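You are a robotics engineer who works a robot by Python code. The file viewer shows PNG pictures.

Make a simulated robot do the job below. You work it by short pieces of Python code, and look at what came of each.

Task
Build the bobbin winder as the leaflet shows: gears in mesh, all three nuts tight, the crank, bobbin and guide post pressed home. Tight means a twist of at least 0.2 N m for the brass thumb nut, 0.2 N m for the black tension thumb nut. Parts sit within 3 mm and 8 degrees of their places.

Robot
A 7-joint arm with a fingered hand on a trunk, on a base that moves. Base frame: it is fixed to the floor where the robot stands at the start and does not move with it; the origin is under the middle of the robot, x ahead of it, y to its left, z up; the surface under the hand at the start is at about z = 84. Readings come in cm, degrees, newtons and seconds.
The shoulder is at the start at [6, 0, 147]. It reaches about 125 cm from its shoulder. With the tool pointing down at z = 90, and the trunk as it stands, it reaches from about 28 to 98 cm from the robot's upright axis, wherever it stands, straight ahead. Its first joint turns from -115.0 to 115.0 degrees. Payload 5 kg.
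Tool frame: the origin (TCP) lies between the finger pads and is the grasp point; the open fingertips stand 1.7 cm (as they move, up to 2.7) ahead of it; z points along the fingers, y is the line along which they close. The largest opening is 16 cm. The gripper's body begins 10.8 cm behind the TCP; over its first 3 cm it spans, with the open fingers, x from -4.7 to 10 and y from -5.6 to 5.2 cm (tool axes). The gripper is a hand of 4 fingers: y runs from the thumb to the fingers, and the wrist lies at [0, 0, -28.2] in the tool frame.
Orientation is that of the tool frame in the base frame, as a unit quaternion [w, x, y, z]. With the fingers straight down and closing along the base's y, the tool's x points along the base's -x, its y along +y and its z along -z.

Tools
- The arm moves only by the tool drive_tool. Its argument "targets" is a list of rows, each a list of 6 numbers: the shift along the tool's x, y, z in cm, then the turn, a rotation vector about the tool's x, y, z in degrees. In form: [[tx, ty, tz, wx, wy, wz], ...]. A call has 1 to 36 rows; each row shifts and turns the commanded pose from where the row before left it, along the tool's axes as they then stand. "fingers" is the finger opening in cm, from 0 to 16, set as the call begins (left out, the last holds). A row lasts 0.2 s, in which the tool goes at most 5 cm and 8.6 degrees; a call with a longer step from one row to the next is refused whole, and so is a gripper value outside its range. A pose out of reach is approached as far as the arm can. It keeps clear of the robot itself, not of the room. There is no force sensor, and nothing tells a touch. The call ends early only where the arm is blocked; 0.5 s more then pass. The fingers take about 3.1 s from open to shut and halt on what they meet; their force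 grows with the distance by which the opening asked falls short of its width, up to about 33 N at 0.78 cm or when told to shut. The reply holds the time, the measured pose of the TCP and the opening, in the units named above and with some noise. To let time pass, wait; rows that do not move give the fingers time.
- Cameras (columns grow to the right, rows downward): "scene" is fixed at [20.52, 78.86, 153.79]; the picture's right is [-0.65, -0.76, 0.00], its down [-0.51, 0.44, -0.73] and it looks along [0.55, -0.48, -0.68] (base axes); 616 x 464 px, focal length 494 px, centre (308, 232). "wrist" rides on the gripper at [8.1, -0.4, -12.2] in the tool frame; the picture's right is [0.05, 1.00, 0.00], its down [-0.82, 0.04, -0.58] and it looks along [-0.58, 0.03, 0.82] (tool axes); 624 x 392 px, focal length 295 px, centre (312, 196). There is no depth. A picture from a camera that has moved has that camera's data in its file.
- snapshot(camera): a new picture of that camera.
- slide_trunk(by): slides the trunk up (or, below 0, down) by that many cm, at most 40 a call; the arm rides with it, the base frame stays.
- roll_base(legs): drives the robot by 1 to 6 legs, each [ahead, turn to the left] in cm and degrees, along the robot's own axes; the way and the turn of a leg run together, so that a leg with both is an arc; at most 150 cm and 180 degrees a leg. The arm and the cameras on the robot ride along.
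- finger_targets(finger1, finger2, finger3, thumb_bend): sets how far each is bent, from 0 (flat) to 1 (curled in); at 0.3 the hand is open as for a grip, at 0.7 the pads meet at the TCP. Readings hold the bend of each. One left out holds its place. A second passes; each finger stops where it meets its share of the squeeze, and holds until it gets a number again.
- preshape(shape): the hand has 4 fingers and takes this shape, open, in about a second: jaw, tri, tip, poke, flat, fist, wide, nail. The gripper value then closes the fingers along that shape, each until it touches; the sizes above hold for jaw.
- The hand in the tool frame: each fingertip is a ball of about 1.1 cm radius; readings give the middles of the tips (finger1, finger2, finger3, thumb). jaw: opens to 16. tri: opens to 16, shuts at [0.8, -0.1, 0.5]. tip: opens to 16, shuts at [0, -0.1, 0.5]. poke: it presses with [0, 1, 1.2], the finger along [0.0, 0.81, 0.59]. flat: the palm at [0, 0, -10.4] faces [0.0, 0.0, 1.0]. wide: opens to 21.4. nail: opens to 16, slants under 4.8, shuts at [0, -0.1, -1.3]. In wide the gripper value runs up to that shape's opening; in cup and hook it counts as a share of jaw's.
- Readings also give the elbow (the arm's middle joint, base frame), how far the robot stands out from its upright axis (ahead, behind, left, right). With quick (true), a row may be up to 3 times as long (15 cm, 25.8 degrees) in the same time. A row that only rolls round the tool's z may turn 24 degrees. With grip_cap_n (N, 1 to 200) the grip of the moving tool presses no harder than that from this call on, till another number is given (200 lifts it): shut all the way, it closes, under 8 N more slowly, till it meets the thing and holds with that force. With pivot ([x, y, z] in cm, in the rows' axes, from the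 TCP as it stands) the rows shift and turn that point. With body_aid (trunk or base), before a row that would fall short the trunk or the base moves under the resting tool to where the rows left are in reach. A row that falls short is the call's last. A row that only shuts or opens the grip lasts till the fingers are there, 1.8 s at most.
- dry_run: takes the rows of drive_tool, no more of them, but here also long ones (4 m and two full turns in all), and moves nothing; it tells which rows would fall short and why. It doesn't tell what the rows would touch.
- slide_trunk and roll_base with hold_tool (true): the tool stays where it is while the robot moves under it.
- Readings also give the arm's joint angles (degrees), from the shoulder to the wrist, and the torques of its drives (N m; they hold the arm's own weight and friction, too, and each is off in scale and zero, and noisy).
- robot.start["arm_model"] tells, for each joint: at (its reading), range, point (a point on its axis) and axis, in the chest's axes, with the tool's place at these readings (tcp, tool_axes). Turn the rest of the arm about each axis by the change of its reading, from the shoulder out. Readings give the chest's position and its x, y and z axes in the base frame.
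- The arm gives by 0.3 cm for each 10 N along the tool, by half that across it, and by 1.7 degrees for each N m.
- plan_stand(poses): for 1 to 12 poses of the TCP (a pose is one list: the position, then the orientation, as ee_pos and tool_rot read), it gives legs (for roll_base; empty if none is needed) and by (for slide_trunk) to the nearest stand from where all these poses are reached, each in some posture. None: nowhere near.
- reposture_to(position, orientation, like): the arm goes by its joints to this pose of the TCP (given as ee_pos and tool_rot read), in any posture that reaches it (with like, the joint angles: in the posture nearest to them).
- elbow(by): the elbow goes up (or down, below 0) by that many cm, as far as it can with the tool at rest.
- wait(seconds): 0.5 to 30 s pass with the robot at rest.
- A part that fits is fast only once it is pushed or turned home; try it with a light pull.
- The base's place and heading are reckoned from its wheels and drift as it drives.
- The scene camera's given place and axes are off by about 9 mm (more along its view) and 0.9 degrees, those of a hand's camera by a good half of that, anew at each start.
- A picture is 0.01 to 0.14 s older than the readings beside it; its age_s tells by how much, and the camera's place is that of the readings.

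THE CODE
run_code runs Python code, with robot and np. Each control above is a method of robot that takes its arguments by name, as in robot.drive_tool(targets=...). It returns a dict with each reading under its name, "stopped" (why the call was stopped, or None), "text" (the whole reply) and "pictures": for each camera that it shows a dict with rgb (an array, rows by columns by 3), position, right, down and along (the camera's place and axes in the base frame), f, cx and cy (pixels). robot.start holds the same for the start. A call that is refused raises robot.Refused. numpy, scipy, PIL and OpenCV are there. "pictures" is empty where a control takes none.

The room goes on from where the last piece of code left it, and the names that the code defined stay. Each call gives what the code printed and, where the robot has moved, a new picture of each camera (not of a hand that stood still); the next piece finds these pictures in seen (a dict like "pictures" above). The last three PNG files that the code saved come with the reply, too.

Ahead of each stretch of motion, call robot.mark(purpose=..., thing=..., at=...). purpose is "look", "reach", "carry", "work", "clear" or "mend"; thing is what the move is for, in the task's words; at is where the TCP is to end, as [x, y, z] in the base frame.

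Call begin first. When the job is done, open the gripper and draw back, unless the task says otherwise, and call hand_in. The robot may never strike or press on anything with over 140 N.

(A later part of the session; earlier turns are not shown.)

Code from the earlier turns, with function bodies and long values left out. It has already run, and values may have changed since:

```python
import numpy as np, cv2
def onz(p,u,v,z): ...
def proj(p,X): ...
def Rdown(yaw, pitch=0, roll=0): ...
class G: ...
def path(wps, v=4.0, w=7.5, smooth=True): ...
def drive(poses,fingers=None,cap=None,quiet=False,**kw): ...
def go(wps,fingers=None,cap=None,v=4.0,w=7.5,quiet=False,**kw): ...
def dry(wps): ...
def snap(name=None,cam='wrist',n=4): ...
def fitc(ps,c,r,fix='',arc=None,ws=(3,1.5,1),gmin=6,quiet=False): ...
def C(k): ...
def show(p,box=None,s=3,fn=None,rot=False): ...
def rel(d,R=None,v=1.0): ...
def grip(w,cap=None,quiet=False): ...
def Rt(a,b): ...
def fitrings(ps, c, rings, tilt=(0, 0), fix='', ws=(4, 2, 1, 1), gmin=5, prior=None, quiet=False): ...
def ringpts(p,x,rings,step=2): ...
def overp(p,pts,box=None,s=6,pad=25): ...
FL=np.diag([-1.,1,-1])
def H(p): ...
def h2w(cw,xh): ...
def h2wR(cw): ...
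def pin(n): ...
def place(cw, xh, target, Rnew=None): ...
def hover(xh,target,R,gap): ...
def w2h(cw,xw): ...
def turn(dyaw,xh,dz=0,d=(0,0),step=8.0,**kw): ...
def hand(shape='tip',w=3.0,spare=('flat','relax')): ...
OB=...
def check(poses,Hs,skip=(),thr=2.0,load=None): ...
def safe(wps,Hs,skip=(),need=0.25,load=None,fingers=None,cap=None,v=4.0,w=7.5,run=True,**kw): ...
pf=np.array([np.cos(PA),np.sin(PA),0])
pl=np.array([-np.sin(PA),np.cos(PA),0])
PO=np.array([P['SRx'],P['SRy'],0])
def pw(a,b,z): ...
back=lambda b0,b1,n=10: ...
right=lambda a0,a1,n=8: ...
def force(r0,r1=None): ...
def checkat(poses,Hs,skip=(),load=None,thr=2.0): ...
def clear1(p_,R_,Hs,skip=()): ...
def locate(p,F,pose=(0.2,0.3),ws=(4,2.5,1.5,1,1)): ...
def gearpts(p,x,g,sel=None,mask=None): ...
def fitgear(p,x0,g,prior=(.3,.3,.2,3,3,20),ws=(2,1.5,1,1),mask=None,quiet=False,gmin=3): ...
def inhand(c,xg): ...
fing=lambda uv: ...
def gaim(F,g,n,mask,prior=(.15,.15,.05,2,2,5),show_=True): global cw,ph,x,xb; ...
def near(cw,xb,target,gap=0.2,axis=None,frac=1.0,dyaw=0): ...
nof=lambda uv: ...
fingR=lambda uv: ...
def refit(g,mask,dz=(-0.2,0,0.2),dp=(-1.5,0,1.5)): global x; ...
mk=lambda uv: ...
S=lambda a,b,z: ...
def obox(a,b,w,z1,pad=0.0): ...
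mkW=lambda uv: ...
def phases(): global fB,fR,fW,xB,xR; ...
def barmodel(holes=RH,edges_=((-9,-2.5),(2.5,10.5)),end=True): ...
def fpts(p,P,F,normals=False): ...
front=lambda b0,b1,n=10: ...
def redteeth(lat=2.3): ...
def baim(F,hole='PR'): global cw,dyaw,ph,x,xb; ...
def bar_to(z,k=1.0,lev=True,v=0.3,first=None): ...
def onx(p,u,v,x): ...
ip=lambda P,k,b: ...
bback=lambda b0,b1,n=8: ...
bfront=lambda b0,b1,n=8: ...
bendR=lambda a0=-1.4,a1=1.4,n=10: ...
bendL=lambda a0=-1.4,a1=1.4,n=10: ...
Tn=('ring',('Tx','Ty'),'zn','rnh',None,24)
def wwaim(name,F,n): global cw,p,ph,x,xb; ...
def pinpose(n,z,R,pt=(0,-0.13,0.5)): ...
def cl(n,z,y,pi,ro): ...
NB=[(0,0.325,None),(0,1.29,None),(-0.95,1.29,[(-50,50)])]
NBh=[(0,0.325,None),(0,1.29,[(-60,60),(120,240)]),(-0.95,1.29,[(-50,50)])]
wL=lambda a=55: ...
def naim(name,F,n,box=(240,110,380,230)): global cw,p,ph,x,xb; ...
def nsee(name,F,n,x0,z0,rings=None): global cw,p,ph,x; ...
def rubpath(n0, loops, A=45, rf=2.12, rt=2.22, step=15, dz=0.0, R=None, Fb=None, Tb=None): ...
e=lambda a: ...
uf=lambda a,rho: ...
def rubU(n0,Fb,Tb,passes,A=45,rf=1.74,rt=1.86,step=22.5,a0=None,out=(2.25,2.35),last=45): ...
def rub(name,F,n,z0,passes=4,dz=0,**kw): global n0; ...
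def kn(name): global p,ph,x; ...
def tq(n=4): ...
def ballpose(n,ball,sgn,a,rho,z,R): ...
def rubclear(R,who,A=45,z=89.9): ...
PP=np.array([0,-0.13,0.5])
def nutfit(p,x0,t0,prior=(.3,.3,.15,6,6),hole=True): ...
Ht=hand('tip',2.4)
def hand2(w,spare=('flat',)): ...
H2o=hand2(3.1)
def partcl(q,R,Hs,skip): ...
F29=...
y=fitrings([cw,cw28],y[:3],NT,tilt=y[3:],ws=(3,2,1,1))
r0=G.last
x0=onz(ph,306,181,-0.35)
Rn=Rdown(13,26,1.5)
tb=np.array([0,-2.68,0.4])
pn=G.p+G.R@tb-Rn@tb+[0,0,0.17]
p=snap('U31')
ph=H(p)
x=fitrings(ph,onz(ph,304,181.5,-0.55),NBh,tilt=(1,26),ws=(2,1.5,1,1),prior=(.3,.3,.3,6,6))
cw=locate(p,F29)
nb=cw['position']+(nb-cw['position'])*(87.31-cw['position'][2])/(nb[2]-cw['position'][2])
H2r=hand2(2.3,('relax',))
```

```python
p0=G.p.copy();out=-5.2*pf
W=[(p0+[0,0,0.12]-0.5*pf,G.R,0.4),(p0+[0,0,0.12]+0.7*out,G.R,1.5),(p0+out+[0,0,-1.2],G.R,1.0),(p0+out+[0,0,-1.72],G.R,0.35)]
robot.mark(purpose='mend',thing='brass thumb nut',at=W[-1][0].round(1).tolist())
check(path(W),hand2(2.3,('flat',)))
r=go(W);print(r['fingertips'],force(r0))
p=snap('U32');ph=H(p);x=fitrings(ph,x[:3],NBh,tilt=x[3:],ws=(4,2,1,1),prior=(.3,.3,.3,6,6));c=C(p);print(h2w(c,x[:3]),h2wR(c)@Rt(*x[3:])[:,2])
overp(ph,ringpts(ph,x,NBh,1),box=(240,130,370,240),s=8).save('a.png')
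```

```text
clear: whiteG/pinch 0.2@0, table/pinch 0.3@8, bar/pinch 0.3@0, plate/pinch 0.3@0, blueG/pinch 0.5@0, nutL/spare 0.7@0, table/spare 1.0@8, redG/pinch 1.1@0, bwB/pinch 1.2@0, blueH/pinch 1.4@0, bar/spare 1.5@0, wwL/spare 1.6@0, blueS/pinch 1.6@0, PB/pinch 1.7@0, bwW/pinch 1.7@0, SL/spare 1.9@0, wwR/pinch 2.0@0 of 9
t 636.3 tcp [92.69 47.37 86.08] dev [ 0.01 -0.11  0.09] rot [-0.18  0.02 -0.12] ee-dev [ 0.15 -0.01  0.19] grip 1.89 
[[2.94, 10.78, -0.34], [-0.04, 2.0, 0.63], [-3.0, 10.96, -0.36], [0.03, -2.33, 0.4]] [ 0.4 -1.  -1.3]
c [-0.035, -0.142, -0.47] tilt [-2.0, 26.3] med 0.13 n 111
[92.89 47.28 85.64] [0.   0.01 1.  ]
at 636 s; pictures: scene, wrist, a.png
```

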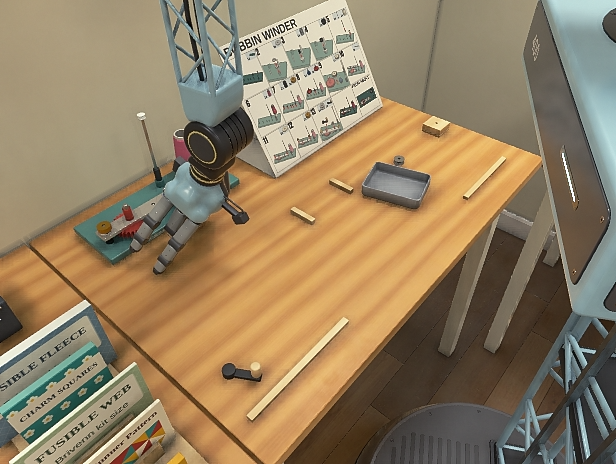

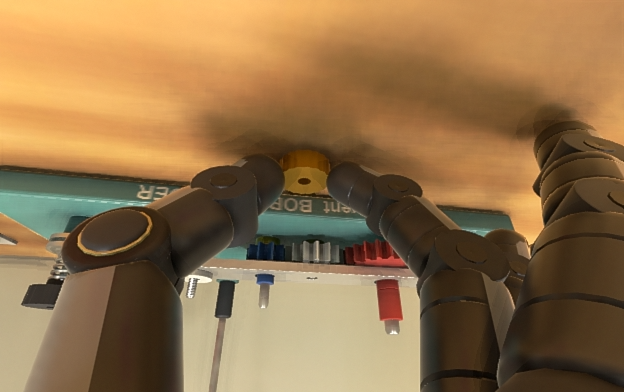

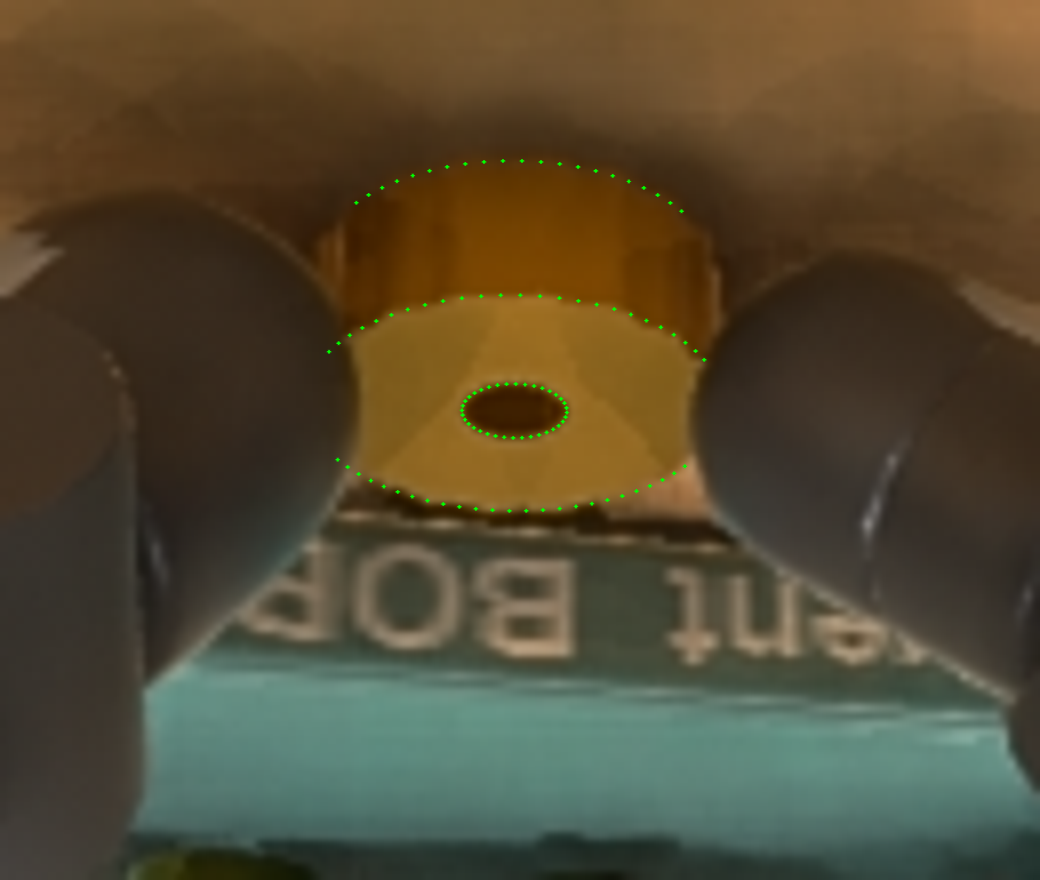

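```python
nb=h2w(c,x[:3]);nb=c['position']+(nb-c['position'])*(85.55-c['position'][2])/(nb[2]-c['position'][2]);print(nb)
drive([(G.p.copy(),G.R.copy())],fingers=3.6,quiet=True);r0=G.last
R_=Rdown(22,-10,0);pn,Rn=place(c,FL@PP,np.r_[nb[:2],85.3],R_)
safe([(G.p*0.5+pn*0.5+[0,0,0.3],Rdown(17,8,1),0.3),(pn+[0,0,0.25],R_,0.3),(pn,R_,0.15)],hand('tip',3.6,('flat',)),skip=(('table','pinch'),),need=0.2);print(force(r0),G.last['fingertips'])
p=snap('U33');ph=H(p);c=C(p);x=fitrings(ph,w2h(c,nb),NB,tilt=(0,-10),ws=(5,3,2,1,1),prior=(.3,.3,.3,2,2));print(h2w(c,x[:3]),'from pinch',(Rdown(22)@FL).T@(h2w(c,x[:3])-h2w(c,FL@PP)))
overp(ph,ringpts(ph,x,NB,1),box=(240,130,370,240),s=8).save('a.png')
```

```text
[93.03 47.32 85.55]
clear: table/spare 1.1@0, plate/pinch 1.3@8 of 9
t 639.9 tcp [93.14 47.55 85.95] dev [ 0.09 -0.03  0.25] rot [-0.21  0.34 -0.13] ee-dev [0.08 0.01 0.25] grip 3.71 
[-0.4 -0.5  7.2] [[2.98, 12.45, -1.51], [-0.01, 2.82, 0.67], [-2.98, 12.48, -1.49], [-0.03, -3.09, 0.4]]
c [0.129, -0.203, -0.253] tilt [0.3, -9.4] med 0.21 n 134
[93.29 47.39 85.68] from pinch [ 0.17 -0.07  0.22]
at 640 s; pictures: scene, wrist, a.png
```

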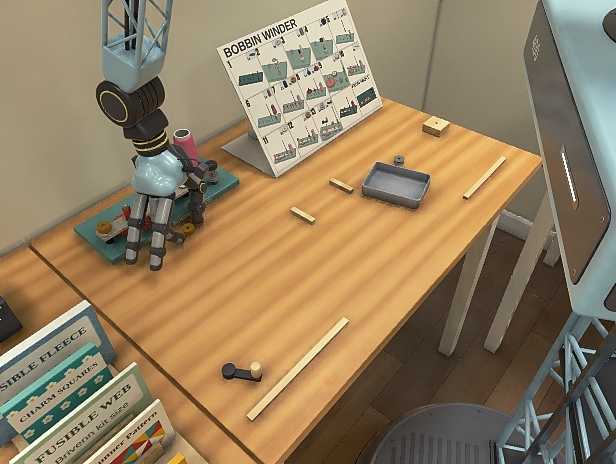

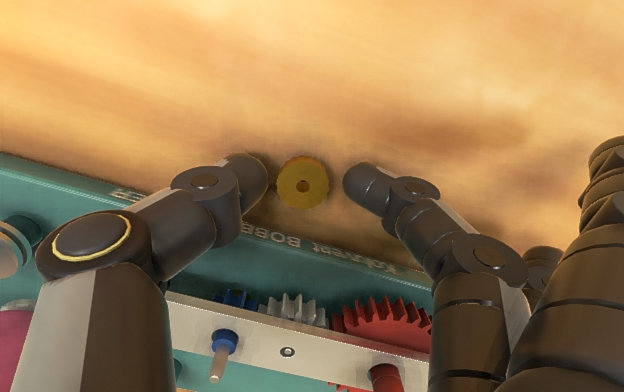

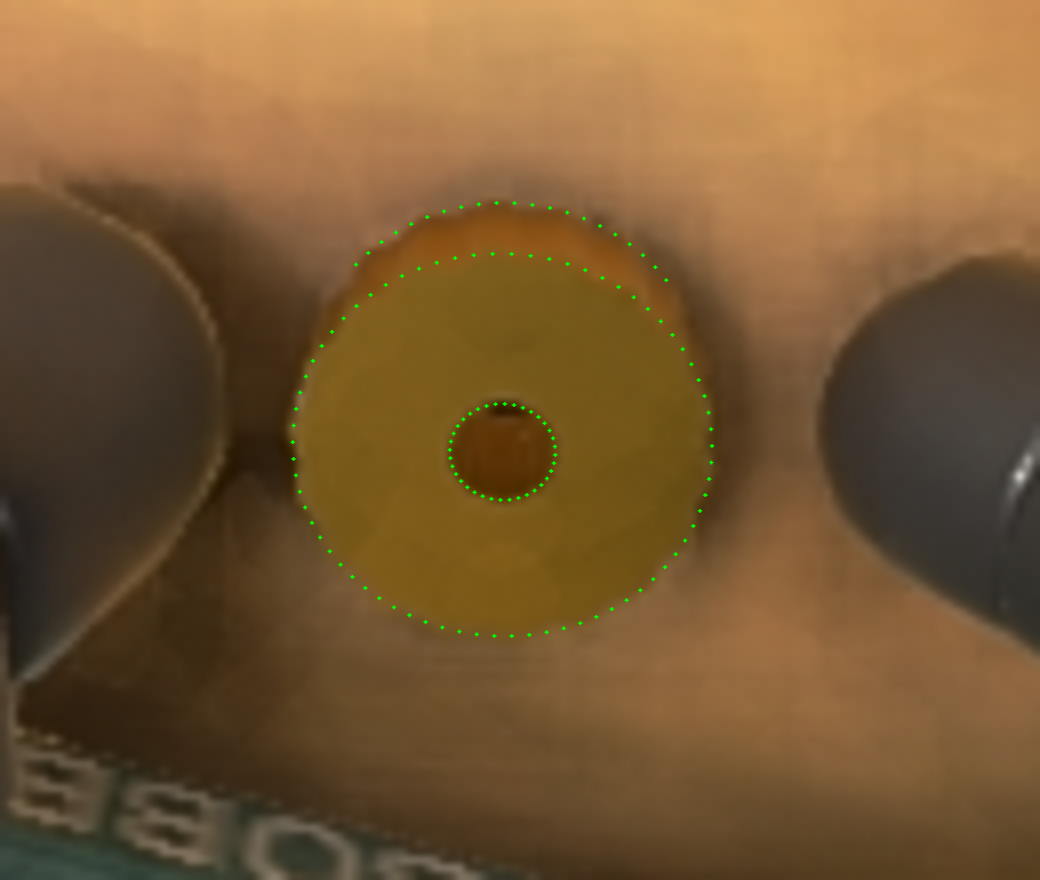

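```python
d=Rdown(22)@FL@np.array([0.16,-0.03,-0.05]);go([rel(d,v=np.linalg.norm(d)/2.9)],quiet=True)
r=grip(0,8)
p=snap('U34');ph=H(p);x=fitrings(ph,[0.0,-0.17,-0.22],NBh,tilt=(0,-10),ws=(4,2,1,1),prior=(.3,.3,.3,4,4))
robot.mark(purpose='carry',thing='brass thumb nut',at=[101.6,42.3,92.3])
r=go([rel([-0.3,0,2.6],v=0.9)]);print(r['fingertips'])
p=snap('U35');ph=H(p);x=fitrings(ph,x[:3],NBh,tilt=x[3:],ws=(4,2,1,1),prior=(.3,.3,.3,4,4))
overp(ph,ringpts(ph,x,NBh,1),box=(240,130,370,240),s=8).save('a.png')
```

```text
t 641.9 tcp [93.37 47.44 85.92] dev [ 0.17 -0.18  0.27] rot [-0.93 -0.11 -0.17] ee-dev [ 0.08 -0.14  0.42] grip 2.65 
tips [0.01, 2.28, 0.61] [0.1, -2.71, 0.49]
c [-0.013, -0.184, -0.334] tilt [0.6, -10.5] med 0.20 n 112
t 643.4 tcp [92.92 47.84 88.2 ] dev [ 0.01  0.23 -0.05] rot [-0.31  0.06 -0.11] ee-dev [0.01 0.21 0.16] grip 2.17 
[[2.96, 10.06, 0.31], [-0.05, 2.02, 0.59], [-2.98, 10.05, 0.22], [0.0, -2.37, 0.42]]
c [0.013, -0.176, -0.28] tilt [-0.4, -9.6] med 0.16 n 112
at 643 s; pictures: scene, wrist, a.png
```

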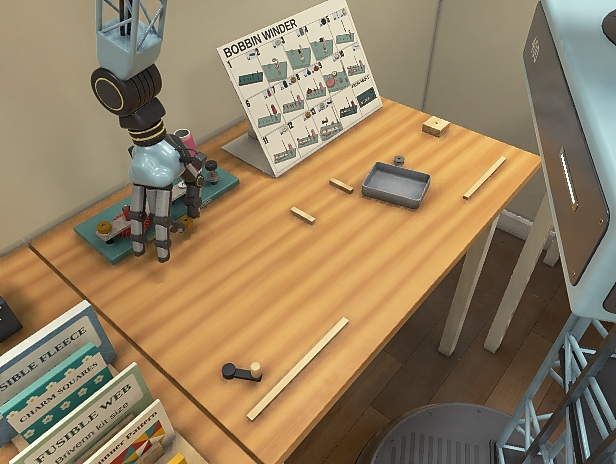

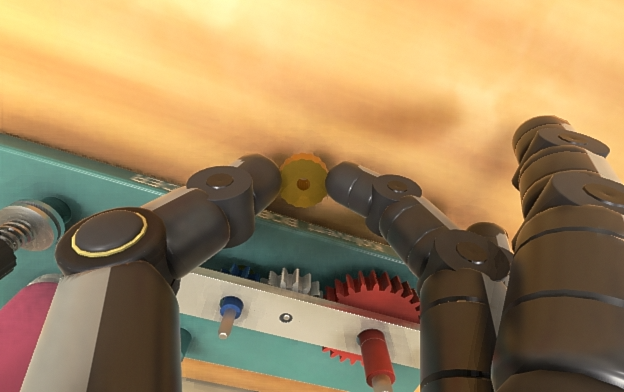

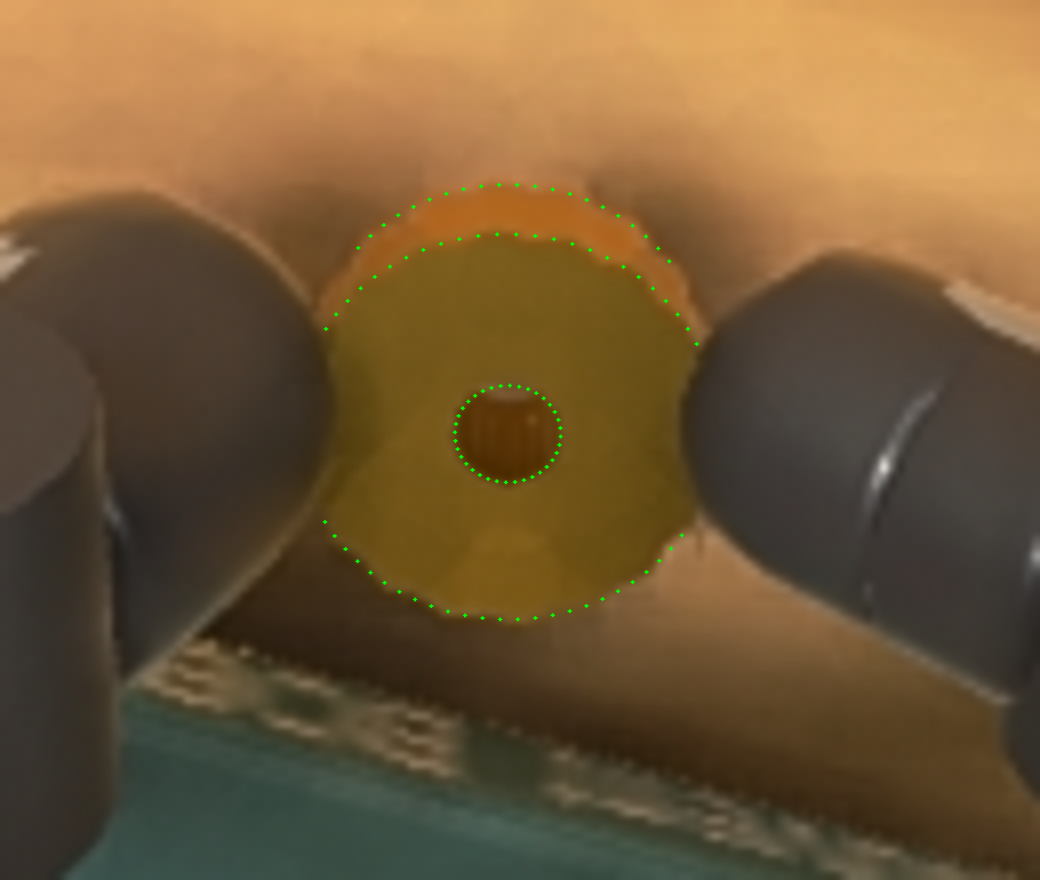

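```python
xb=x[:3]-1.4*Rt(*x[3:])[:,2];R_=Rdown(140,-10,0)
G.pdev=np.array([-0.05,-0.2,0.02]);h=hover(xb,pin('SR'),R_,0.6)
ld=[tuple(FL@(x[:3]-0.6*Rt(*x[3:])[:,2]))+(1.3,)]
W=[(np.array([93,46,92.0]),Rdown(62,-10),2),(np.array([96.5,43.5,94.3]),Rdown(125,-10),2),(h+[-0.6,0,1.3],R_,1.8),(h,R_,0.9)]
dry(W);print(checkat([(h,R_),(h+[0,0.2,-1.7],R_)],Ht,skip=('SR',('wwR','pinch'))))
robot.mark(purpose='carry',thing='brass thumb nut',at=h.round(1).tolist())
r=safe(W,Ht,skip=('table','SR'),load=ld,need=0.5,w=8.2)
p=snap('U36');show(p,(100,0,520,330),4,'a.png');print(G.last['joint angles'],G.last['elbow'])
```

```text
every row is in reach
fingertips at the last pose, as now bent (base frame): [[97.9, 32.6, 92.6], [100.8, 40.6, 91.7], [93.4, 36.4, 91.6], [103.7, 44.0, 91.9]]
clear: bar/pinch 0.4@0, eyelet/body 1.1@0, tension/spare 1.2@0, spR/pinch 1.3@0, post2/body 1.6@0, blueS/pinch 1.6@0, blueH/pinch 1.9@0, blueG/pinch 1.9@0 of 1
0.40689301378948217
clear: wwR/load 1.3@19, eyelet/body 1.5@19, bar/load 1.6@19, tension/spare 1.9@19, post2/body 2.0@19, wwR/pinch 2.0@19 of 20
t 647.8 tcp [102.06  42.1   92.13] dev [ 0.02 -0.03 -0.19] rot [-0.14  0.06 -0.26] ee-dev [ 0.07  0.13 -0.21] grip 2.17 
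[35.5, 72.7, 19.7, 85.8, -62.1, 29.7, -168.0] [78.21, 30.32, 158.5]
at 648 s; pictures: scene, wrist, a.png
```

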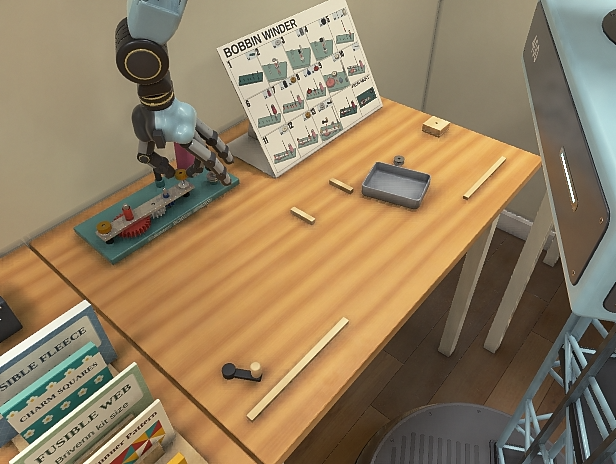

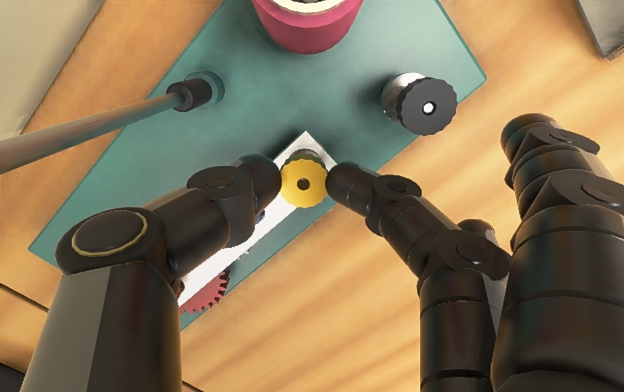

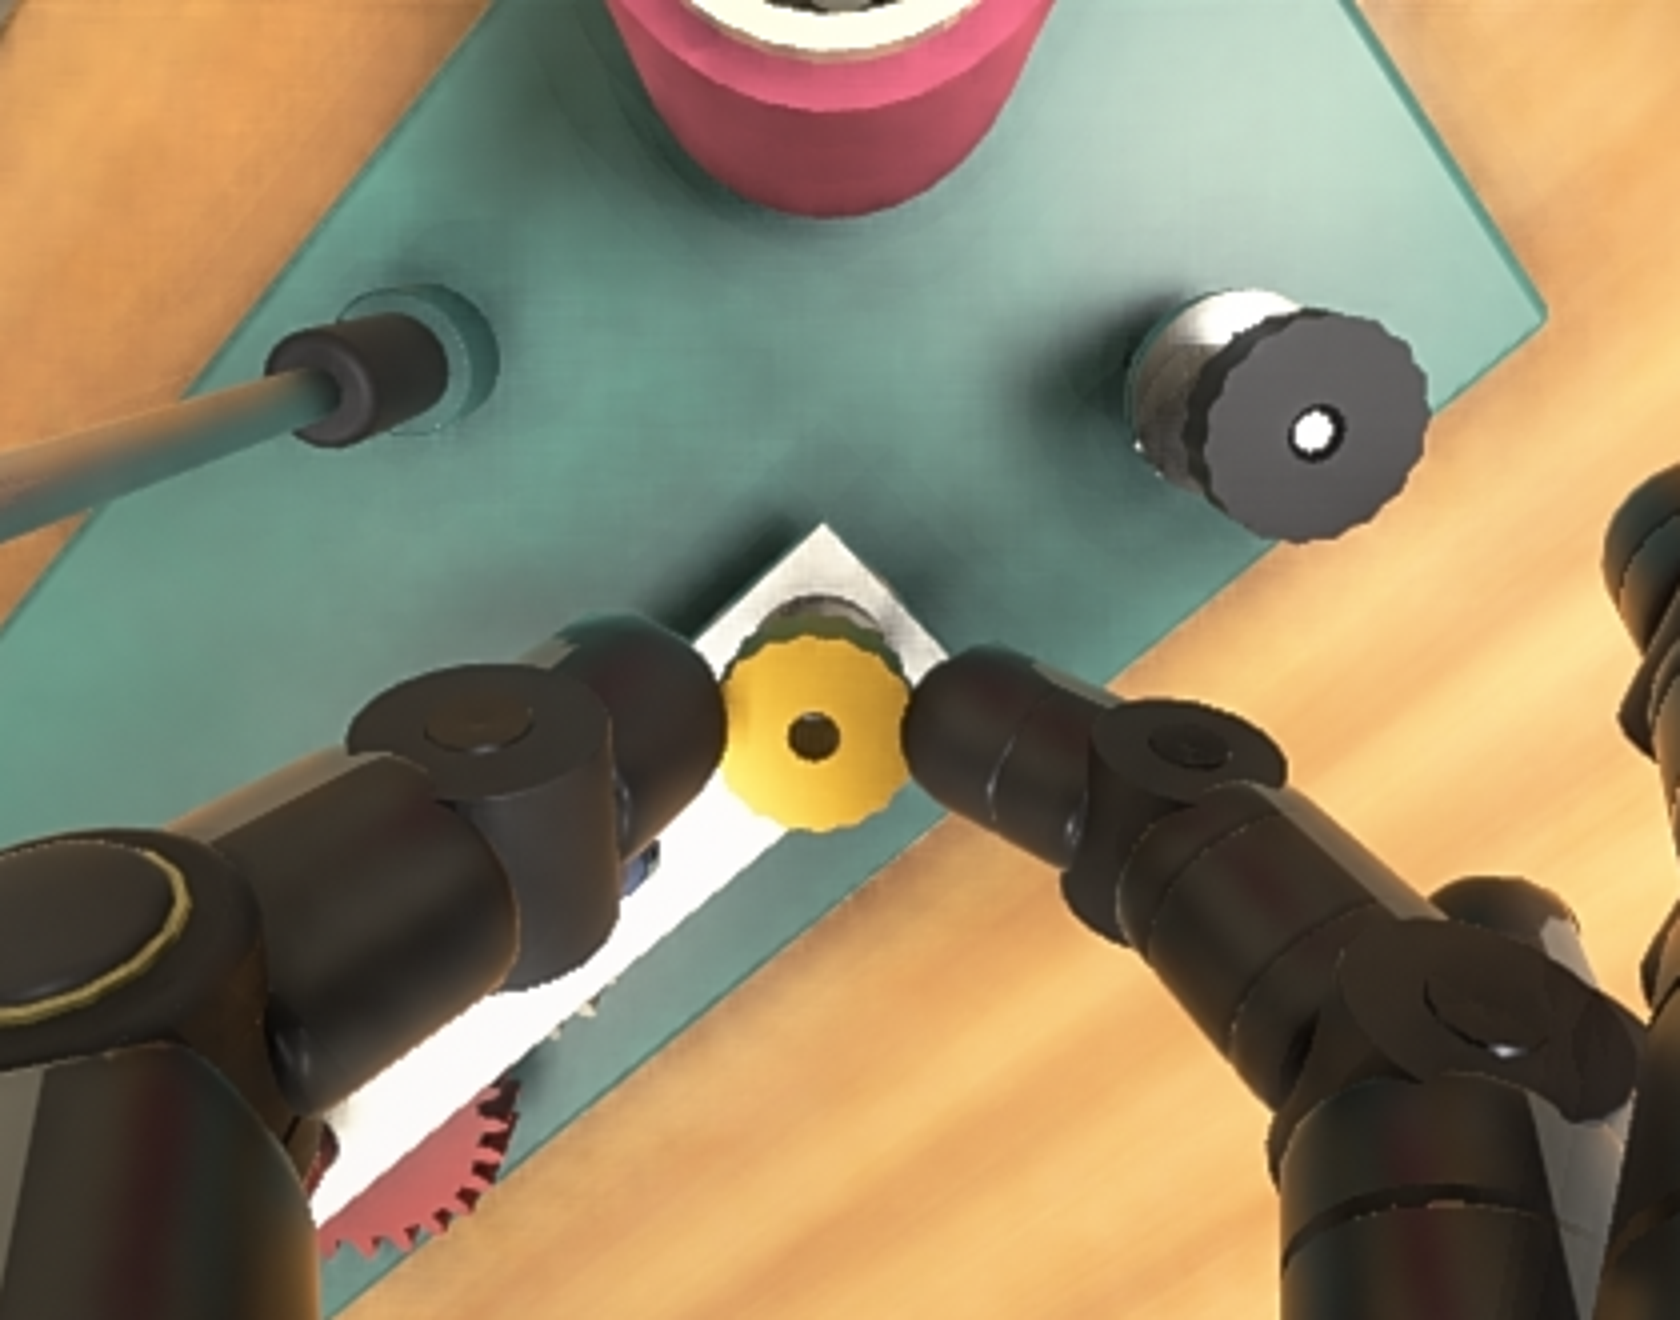

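```python
NBh=[(0,0.33,None),(0,1.312,[(-55,55),(125,235)]),(-0.95,1.312,[(-50,50)])]
FSR3=[Tn,('ring',('Tx','Ty'),'zn',1.295,[(-100,100),(140,220)],36),front(-11,-9,4),front(-3.5,-1,4),front(3.5,12,8),right(-4,1.5,8),back(-4,2,6),back(6,18,8),bendR(-1.0,1.5,8),bfront(2.5,16,12),bback(-1.4,1.2,8)]
x[:3]+=0.2*(x[:3]-ph['position'])/12.5
naim('U36',FSR3,'SR',box=(230,100,400,240))
```

```text
view [-0.015, -0.089, 0.009, -0.024, 0.009, -0.17] sd [0.03, 0.02, 0.01, 0.05, 0.08, 0.03]
c [0.16, -0.176, -0.505] tilt [1.0, -10.0] med 0.17 n 108
gap 0.16 miss at meeting [0.09 0.02] pdev [ 0.02 -0.11 -0.18]
axis [0.01 0.02 1.  ] foot [ 0.14 -0.02  0.16] top [0.15 0.01 1.56]
at 648 s; pictures: a.png
```

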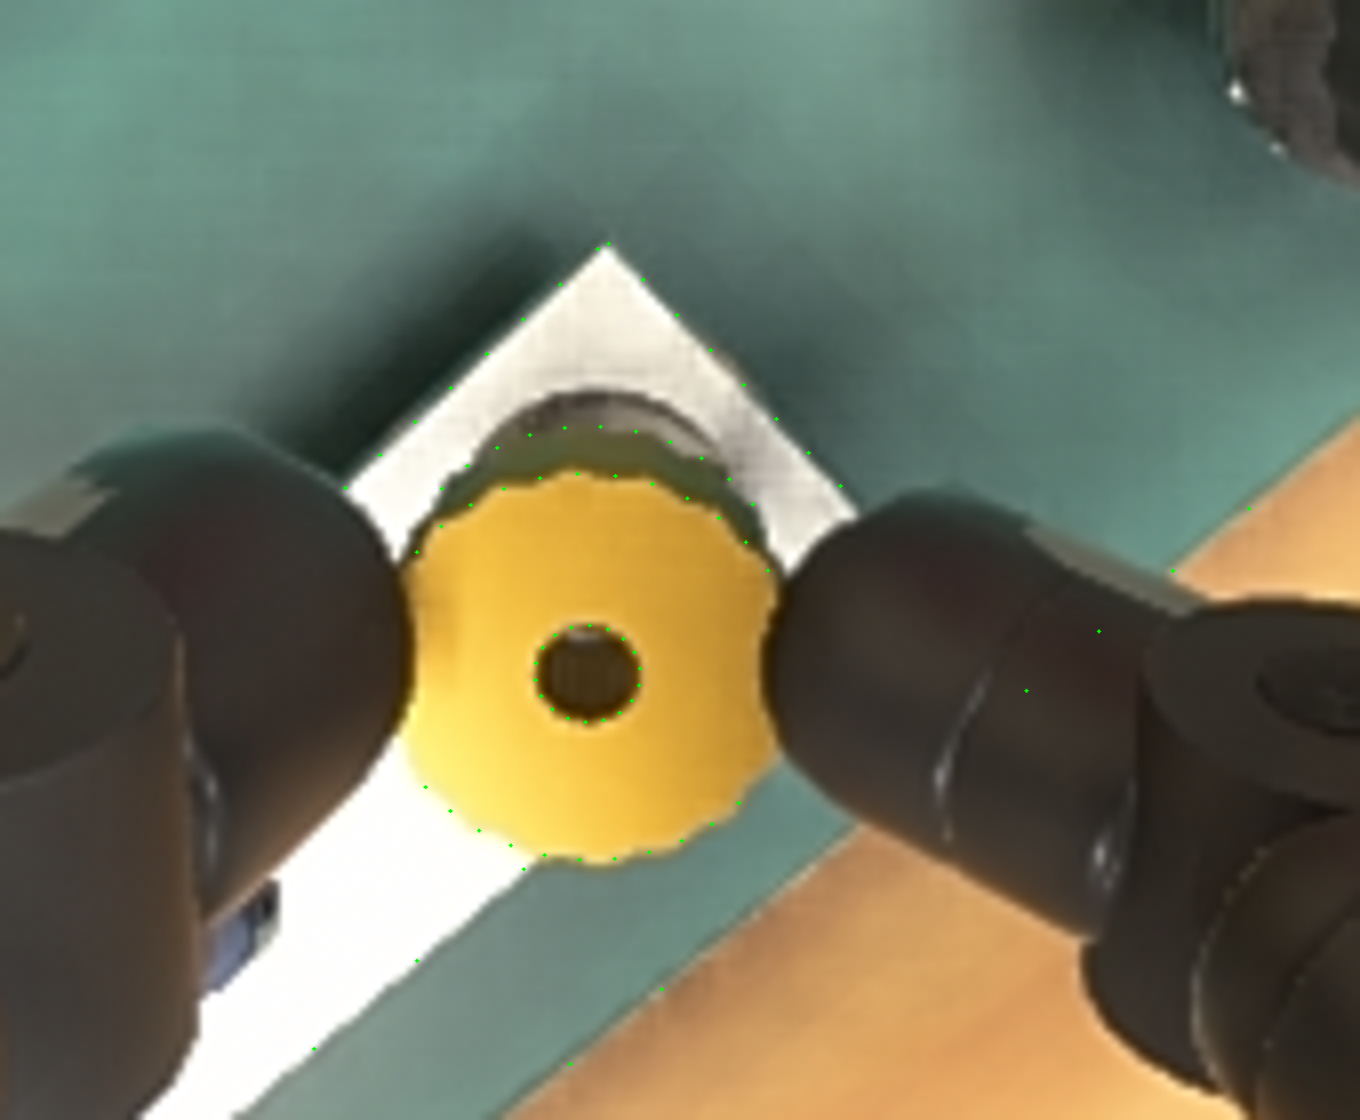

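```python
r0=G.last
go([rel([-0.13,0.02,-0.04],v=0.06),rel([-0.13,0.02,-0.6],v=0.14)]);print(force(r0))
naim('U37',FSR3,'SR',box=(230,100,400,240))
```

```text
t 649.6 tcp [102.1   42.08  91.67] dev [ 0.19 -0.07 -0.05] rot [-0.07  0.1  -0.34] ee-dev [0.01 0.22 0.09] grip 2.17 
[ 0.4  0.  -0.6]
view [-0.184, -0.09, 0.033, -0.076, -0.027, -0.123] sd [0.02, 0.02, 0.01, 0.05, 0.08, 0.03]
c [0.159, -0.175, -0.489] tilt [0.8, -10.3] med 0.21 n 108
gap -0.27 miss at meeting [ 0.09 -0.11] pdev [ 0.02 -0.17 -0.02]
axis [0.01 0.01 1.  ] foot [ 0.01 -0.05 -0.27] top [ 0.02 -0.03  1.13]
at 650 s; pictures: scene, wrist, a.png
```

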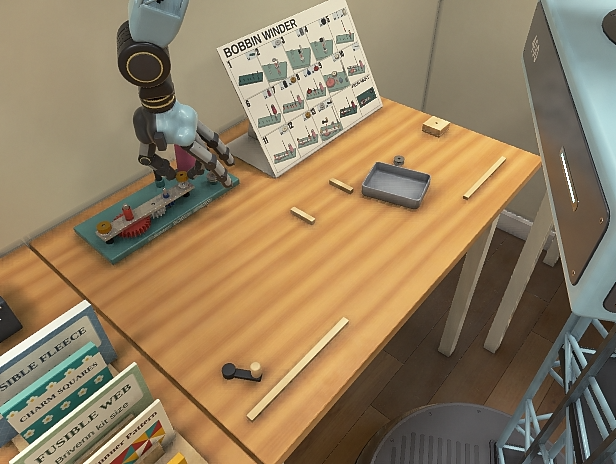

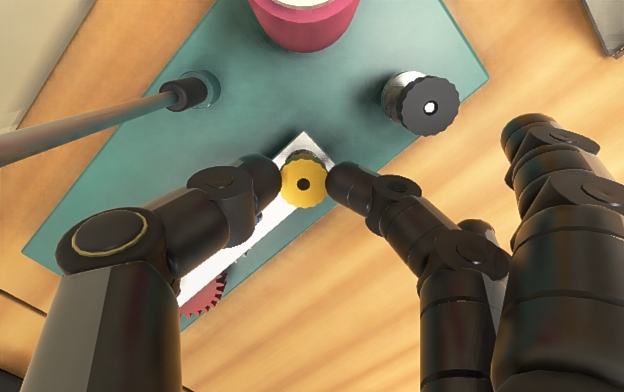

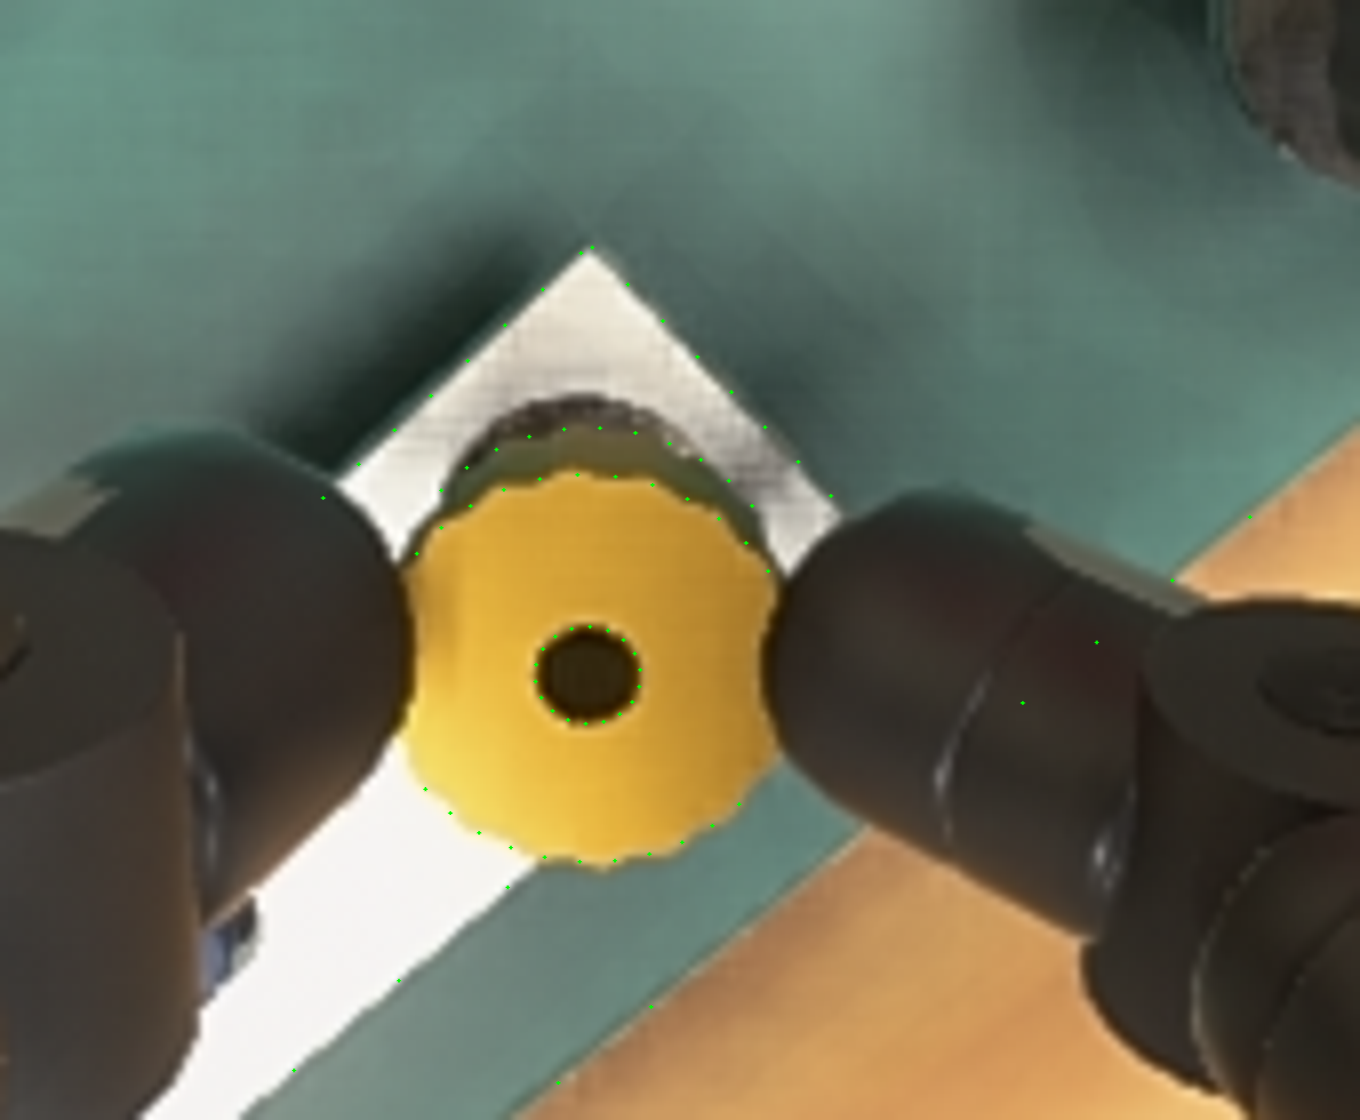

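```python
go([rel([0.0,0.03,-0.68],v=0.15)]);print(force(r0))
naim('U38',FSR3,'SR',box=(230,100,400,240))
def depth2(name,n,F,cw=None,z0=0.5,x0=None):
    # nut top and stud tip in the located world view
    y=fitrings(cw,h2w(cw,x[:3]) if x0 is None else x0,[(0,0.33,None)],fix='zab',ws=(1.5,1),quiet=True)
    b=fitc(cw,y[:3]-[0,0,z0],0.21,fix='xyr',arc=[(130,230)],ws=(1.5,1,1),quiet=True);return y[2]-b[2]
print('depth',depth2('U38','SR',FSR3,cw));show(p,(290,172,316,198),30,'b.png')
```

```text
t 651.1 tcp [101.93  42.15  91.11] dev [ 0.02 -0.03  0.07] rot [-0.02  0.08 -0.32] ee-dev [ 0.   -0.02  0.01] grip 2.18 
[ 0.7 -1.4 -2.2]
view [-0.063, -0.121, -0.073, -0.123, -0.021, -0.138] sd [0.02, 0.01, 0.01, 0.04, 0.08, 0.03]
c [0.197, -0.196, -0.471] tilt [0.4, -9.8] med 0.16 n 108
gap -0.93 miss at meeting [ 0.24 -0.21] pdev [-0.02 -0.17 -0.01]
axis [0.   0.01 1.  ] foot [-0.04  0.02 -0.93] top [-0.04  0.04  0.47]
depth 0.5297077324272834
at 651 s; pictures: scene, wrist, a.png, b.png
```

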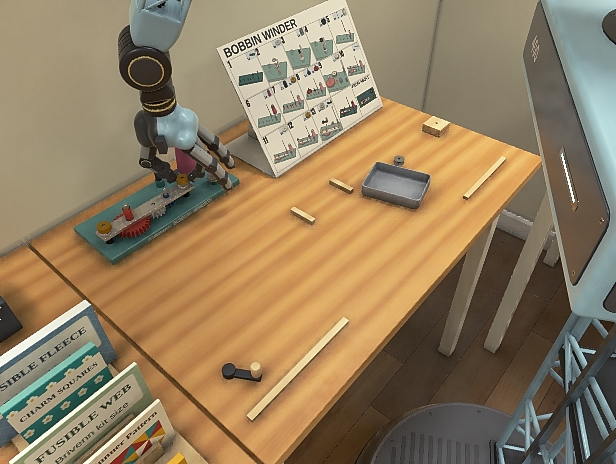

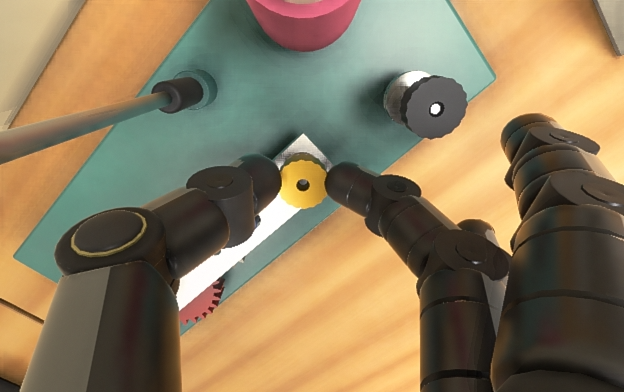

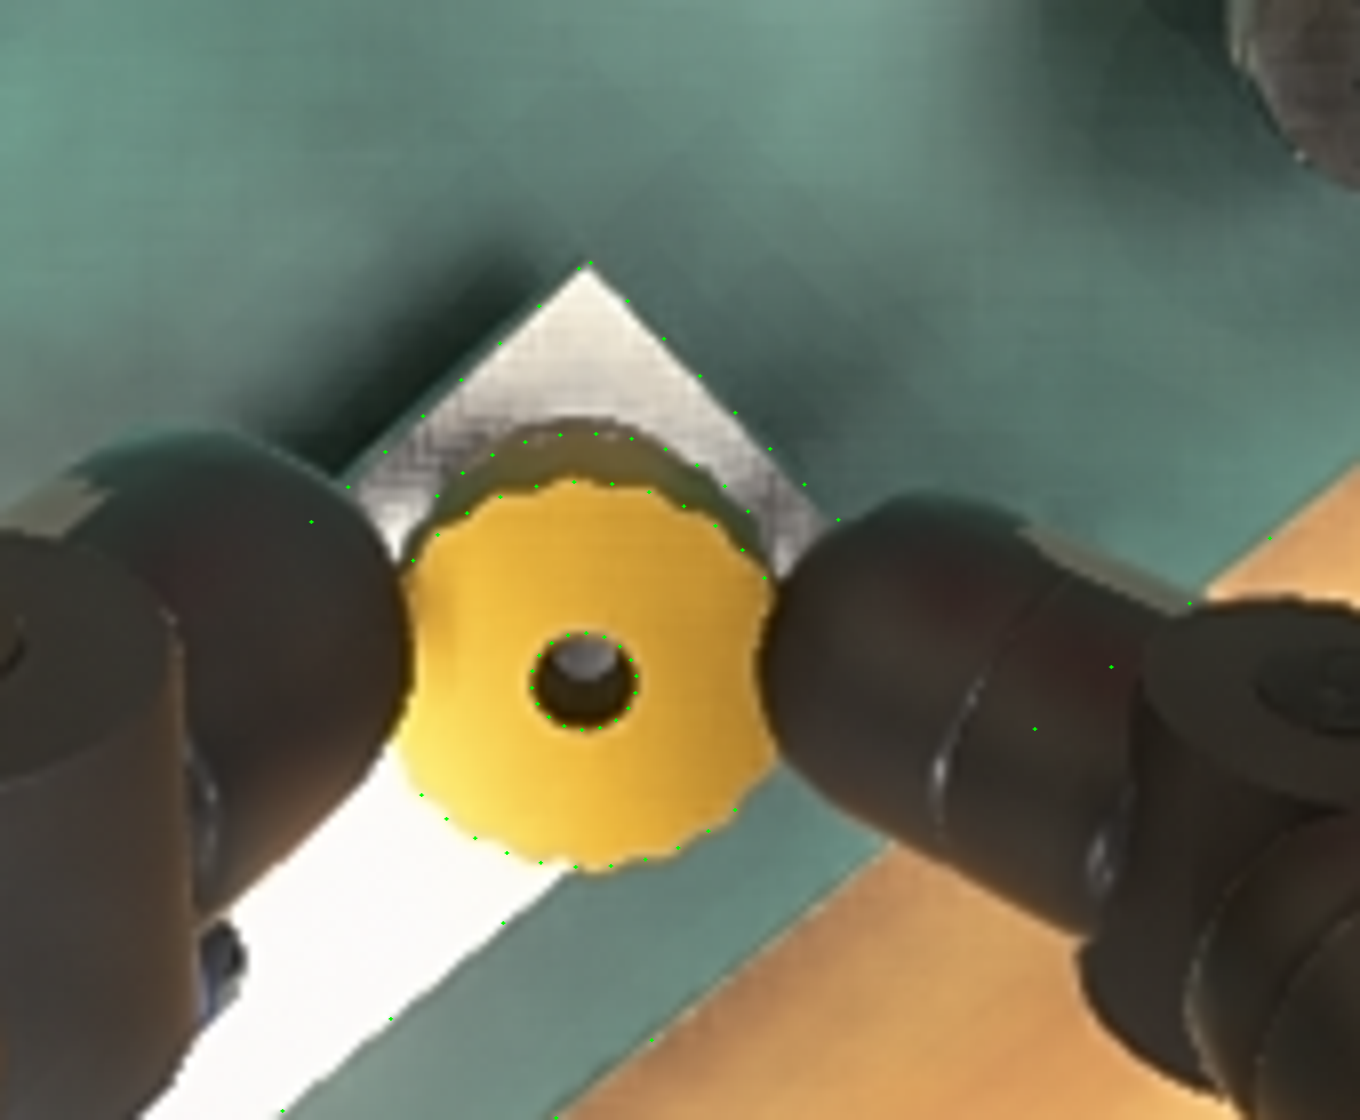

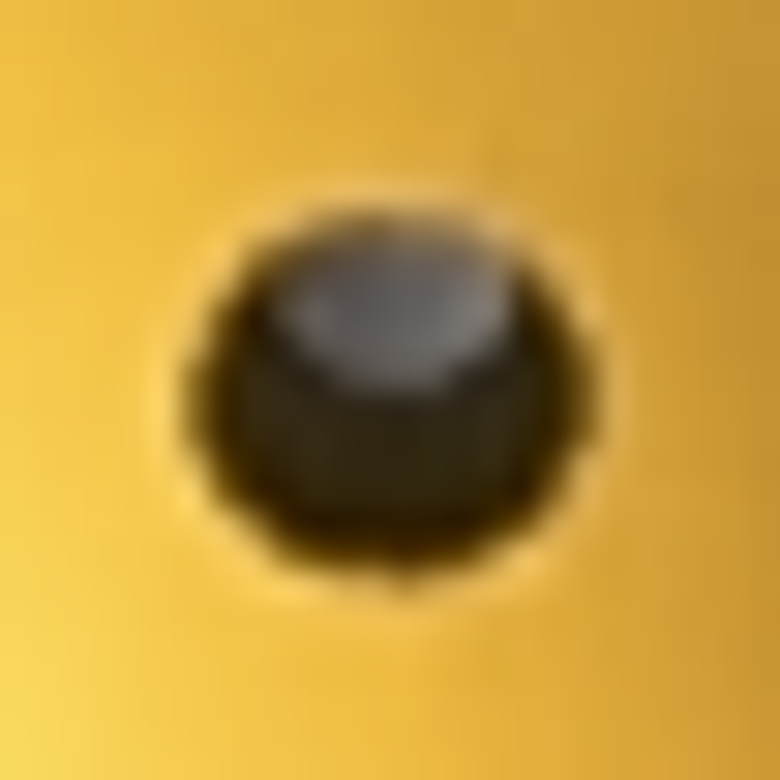

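```python
robot.mark(purpose='work',thing='brass thumb nut',at=G.p.round(1).tolist())
print([clear1(G.p+[0,0,-0.1],Rdown(yy,-10),hand('tip',2.3),('SR',)) for yy in (140,130,124,120)])
r=turn(-17,[0.11,-0.19],dz=-0.1,step=5.7);print(force(r0))
naim('U39',FSR3,'SR',box=(230,100,400,240));print('depth',depth2('U39','SR',FSR3,cw))
Hr=hand('tip',2.8,('flat',));FB_=np.array([0,2.37,0.6])
def rubclear(R,A,z=89.9):
    return min(clear1(ballpose('SR',FB_,1,a,r_,z,R),R,Hr,('SR',('wwR','pinch'),('spR','pinch'),('bar','pinch'))) for a,r_ in((A[0]-9,2.3),(A[0],1.62),(A[0]/2,1.62),(0,1.62),(0,2.4),(A[1]/2,1.62),(A[1],1.62),(A[1]+9,2.3)))
res=[]
for y_ in range(112,135,4):
    for pi in (-35,-30,-25,-20):
        for ro in (-5,-10,-14):
            for A in ((-50,50),(-65,40),(-40,65),(-60,60)):
                R=Rdown(y_,pi,ro);res.append((rubclear(R,A),y_,pi,ro,A))
for A in ((-50,50),(-65,40),(-40,65),(-60,60)):
    for t in sorted([t for t in res if t[4]==A],reverse=True)[:3]:print('%.2f %s'%t[0],t[1:])
```

```text
[(np.float64(0.7308620466109128), 'bar/pinch'), (np.float64(0.7310044020919362), 'bar/pinch'), (np.float64(0.7452611800765778), 'bar/pinch'), (np.float64(0.42498260217797124), 'post2/pinch')]
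t 652.2 tcp [101.89  42.02  90.86] dev [ 0.05 -0.18 -0.07] rot [-0.21  0.09 -0.41] ee-dev [-0.    0.01  0.  ] grip 2.19 
[-1.4 -0.5 -0.8]
view [-0.082, -0.051, 0.1, 0.059, -0.102, -0.11] sd [0.02, 0.02, 0.01, 0.06, 0.07, 0.04]
c [0.218, -0.205, -0.348] tilt [0.6, -8.8] med 0.22 n 108
gap -0.88 miss at meeting [ 0.17 -0.29] pdev [-0.   -0.21  0.03]
axis [-0.    0.03  1.  ] foot [-0.03 -0.   -0.88] top [-0.03  0.04  0.52]
depth 0.5273036723399116
1.08 sleeve/pinch (116, -35, -14, (-50, 50))
0.90 blueS/pinch (120, -30, -14, (-50, 50))
0.85 post2/pinch (116, -30, -14, (-50, 50))
0.57 sleeve/pinch (120, -35, -14, (-65, 40))
0.53 post2/pinch (120, -30, -14, (-65, 40))
0.51 sleeve/pinch (124, -25, -14, (-65, 40))
1.31 sleeve/pinch (116, -35, -14, (-40, 65))
1.25 post2/pinch (116, -30, -14, (-40, 65))
1.23 post2/pinch (112, -35, -14, (-40, 65))
0.75 sleeve/pinch (120, -35, -14, (-60, 60))
0.72 post2/pinch (120, -30, -14, (-60, 60))
0.70 post2/pinch (116, -35, -14, (-60, 60))
at 652 s; pictures: scene, wrist, a.png
```

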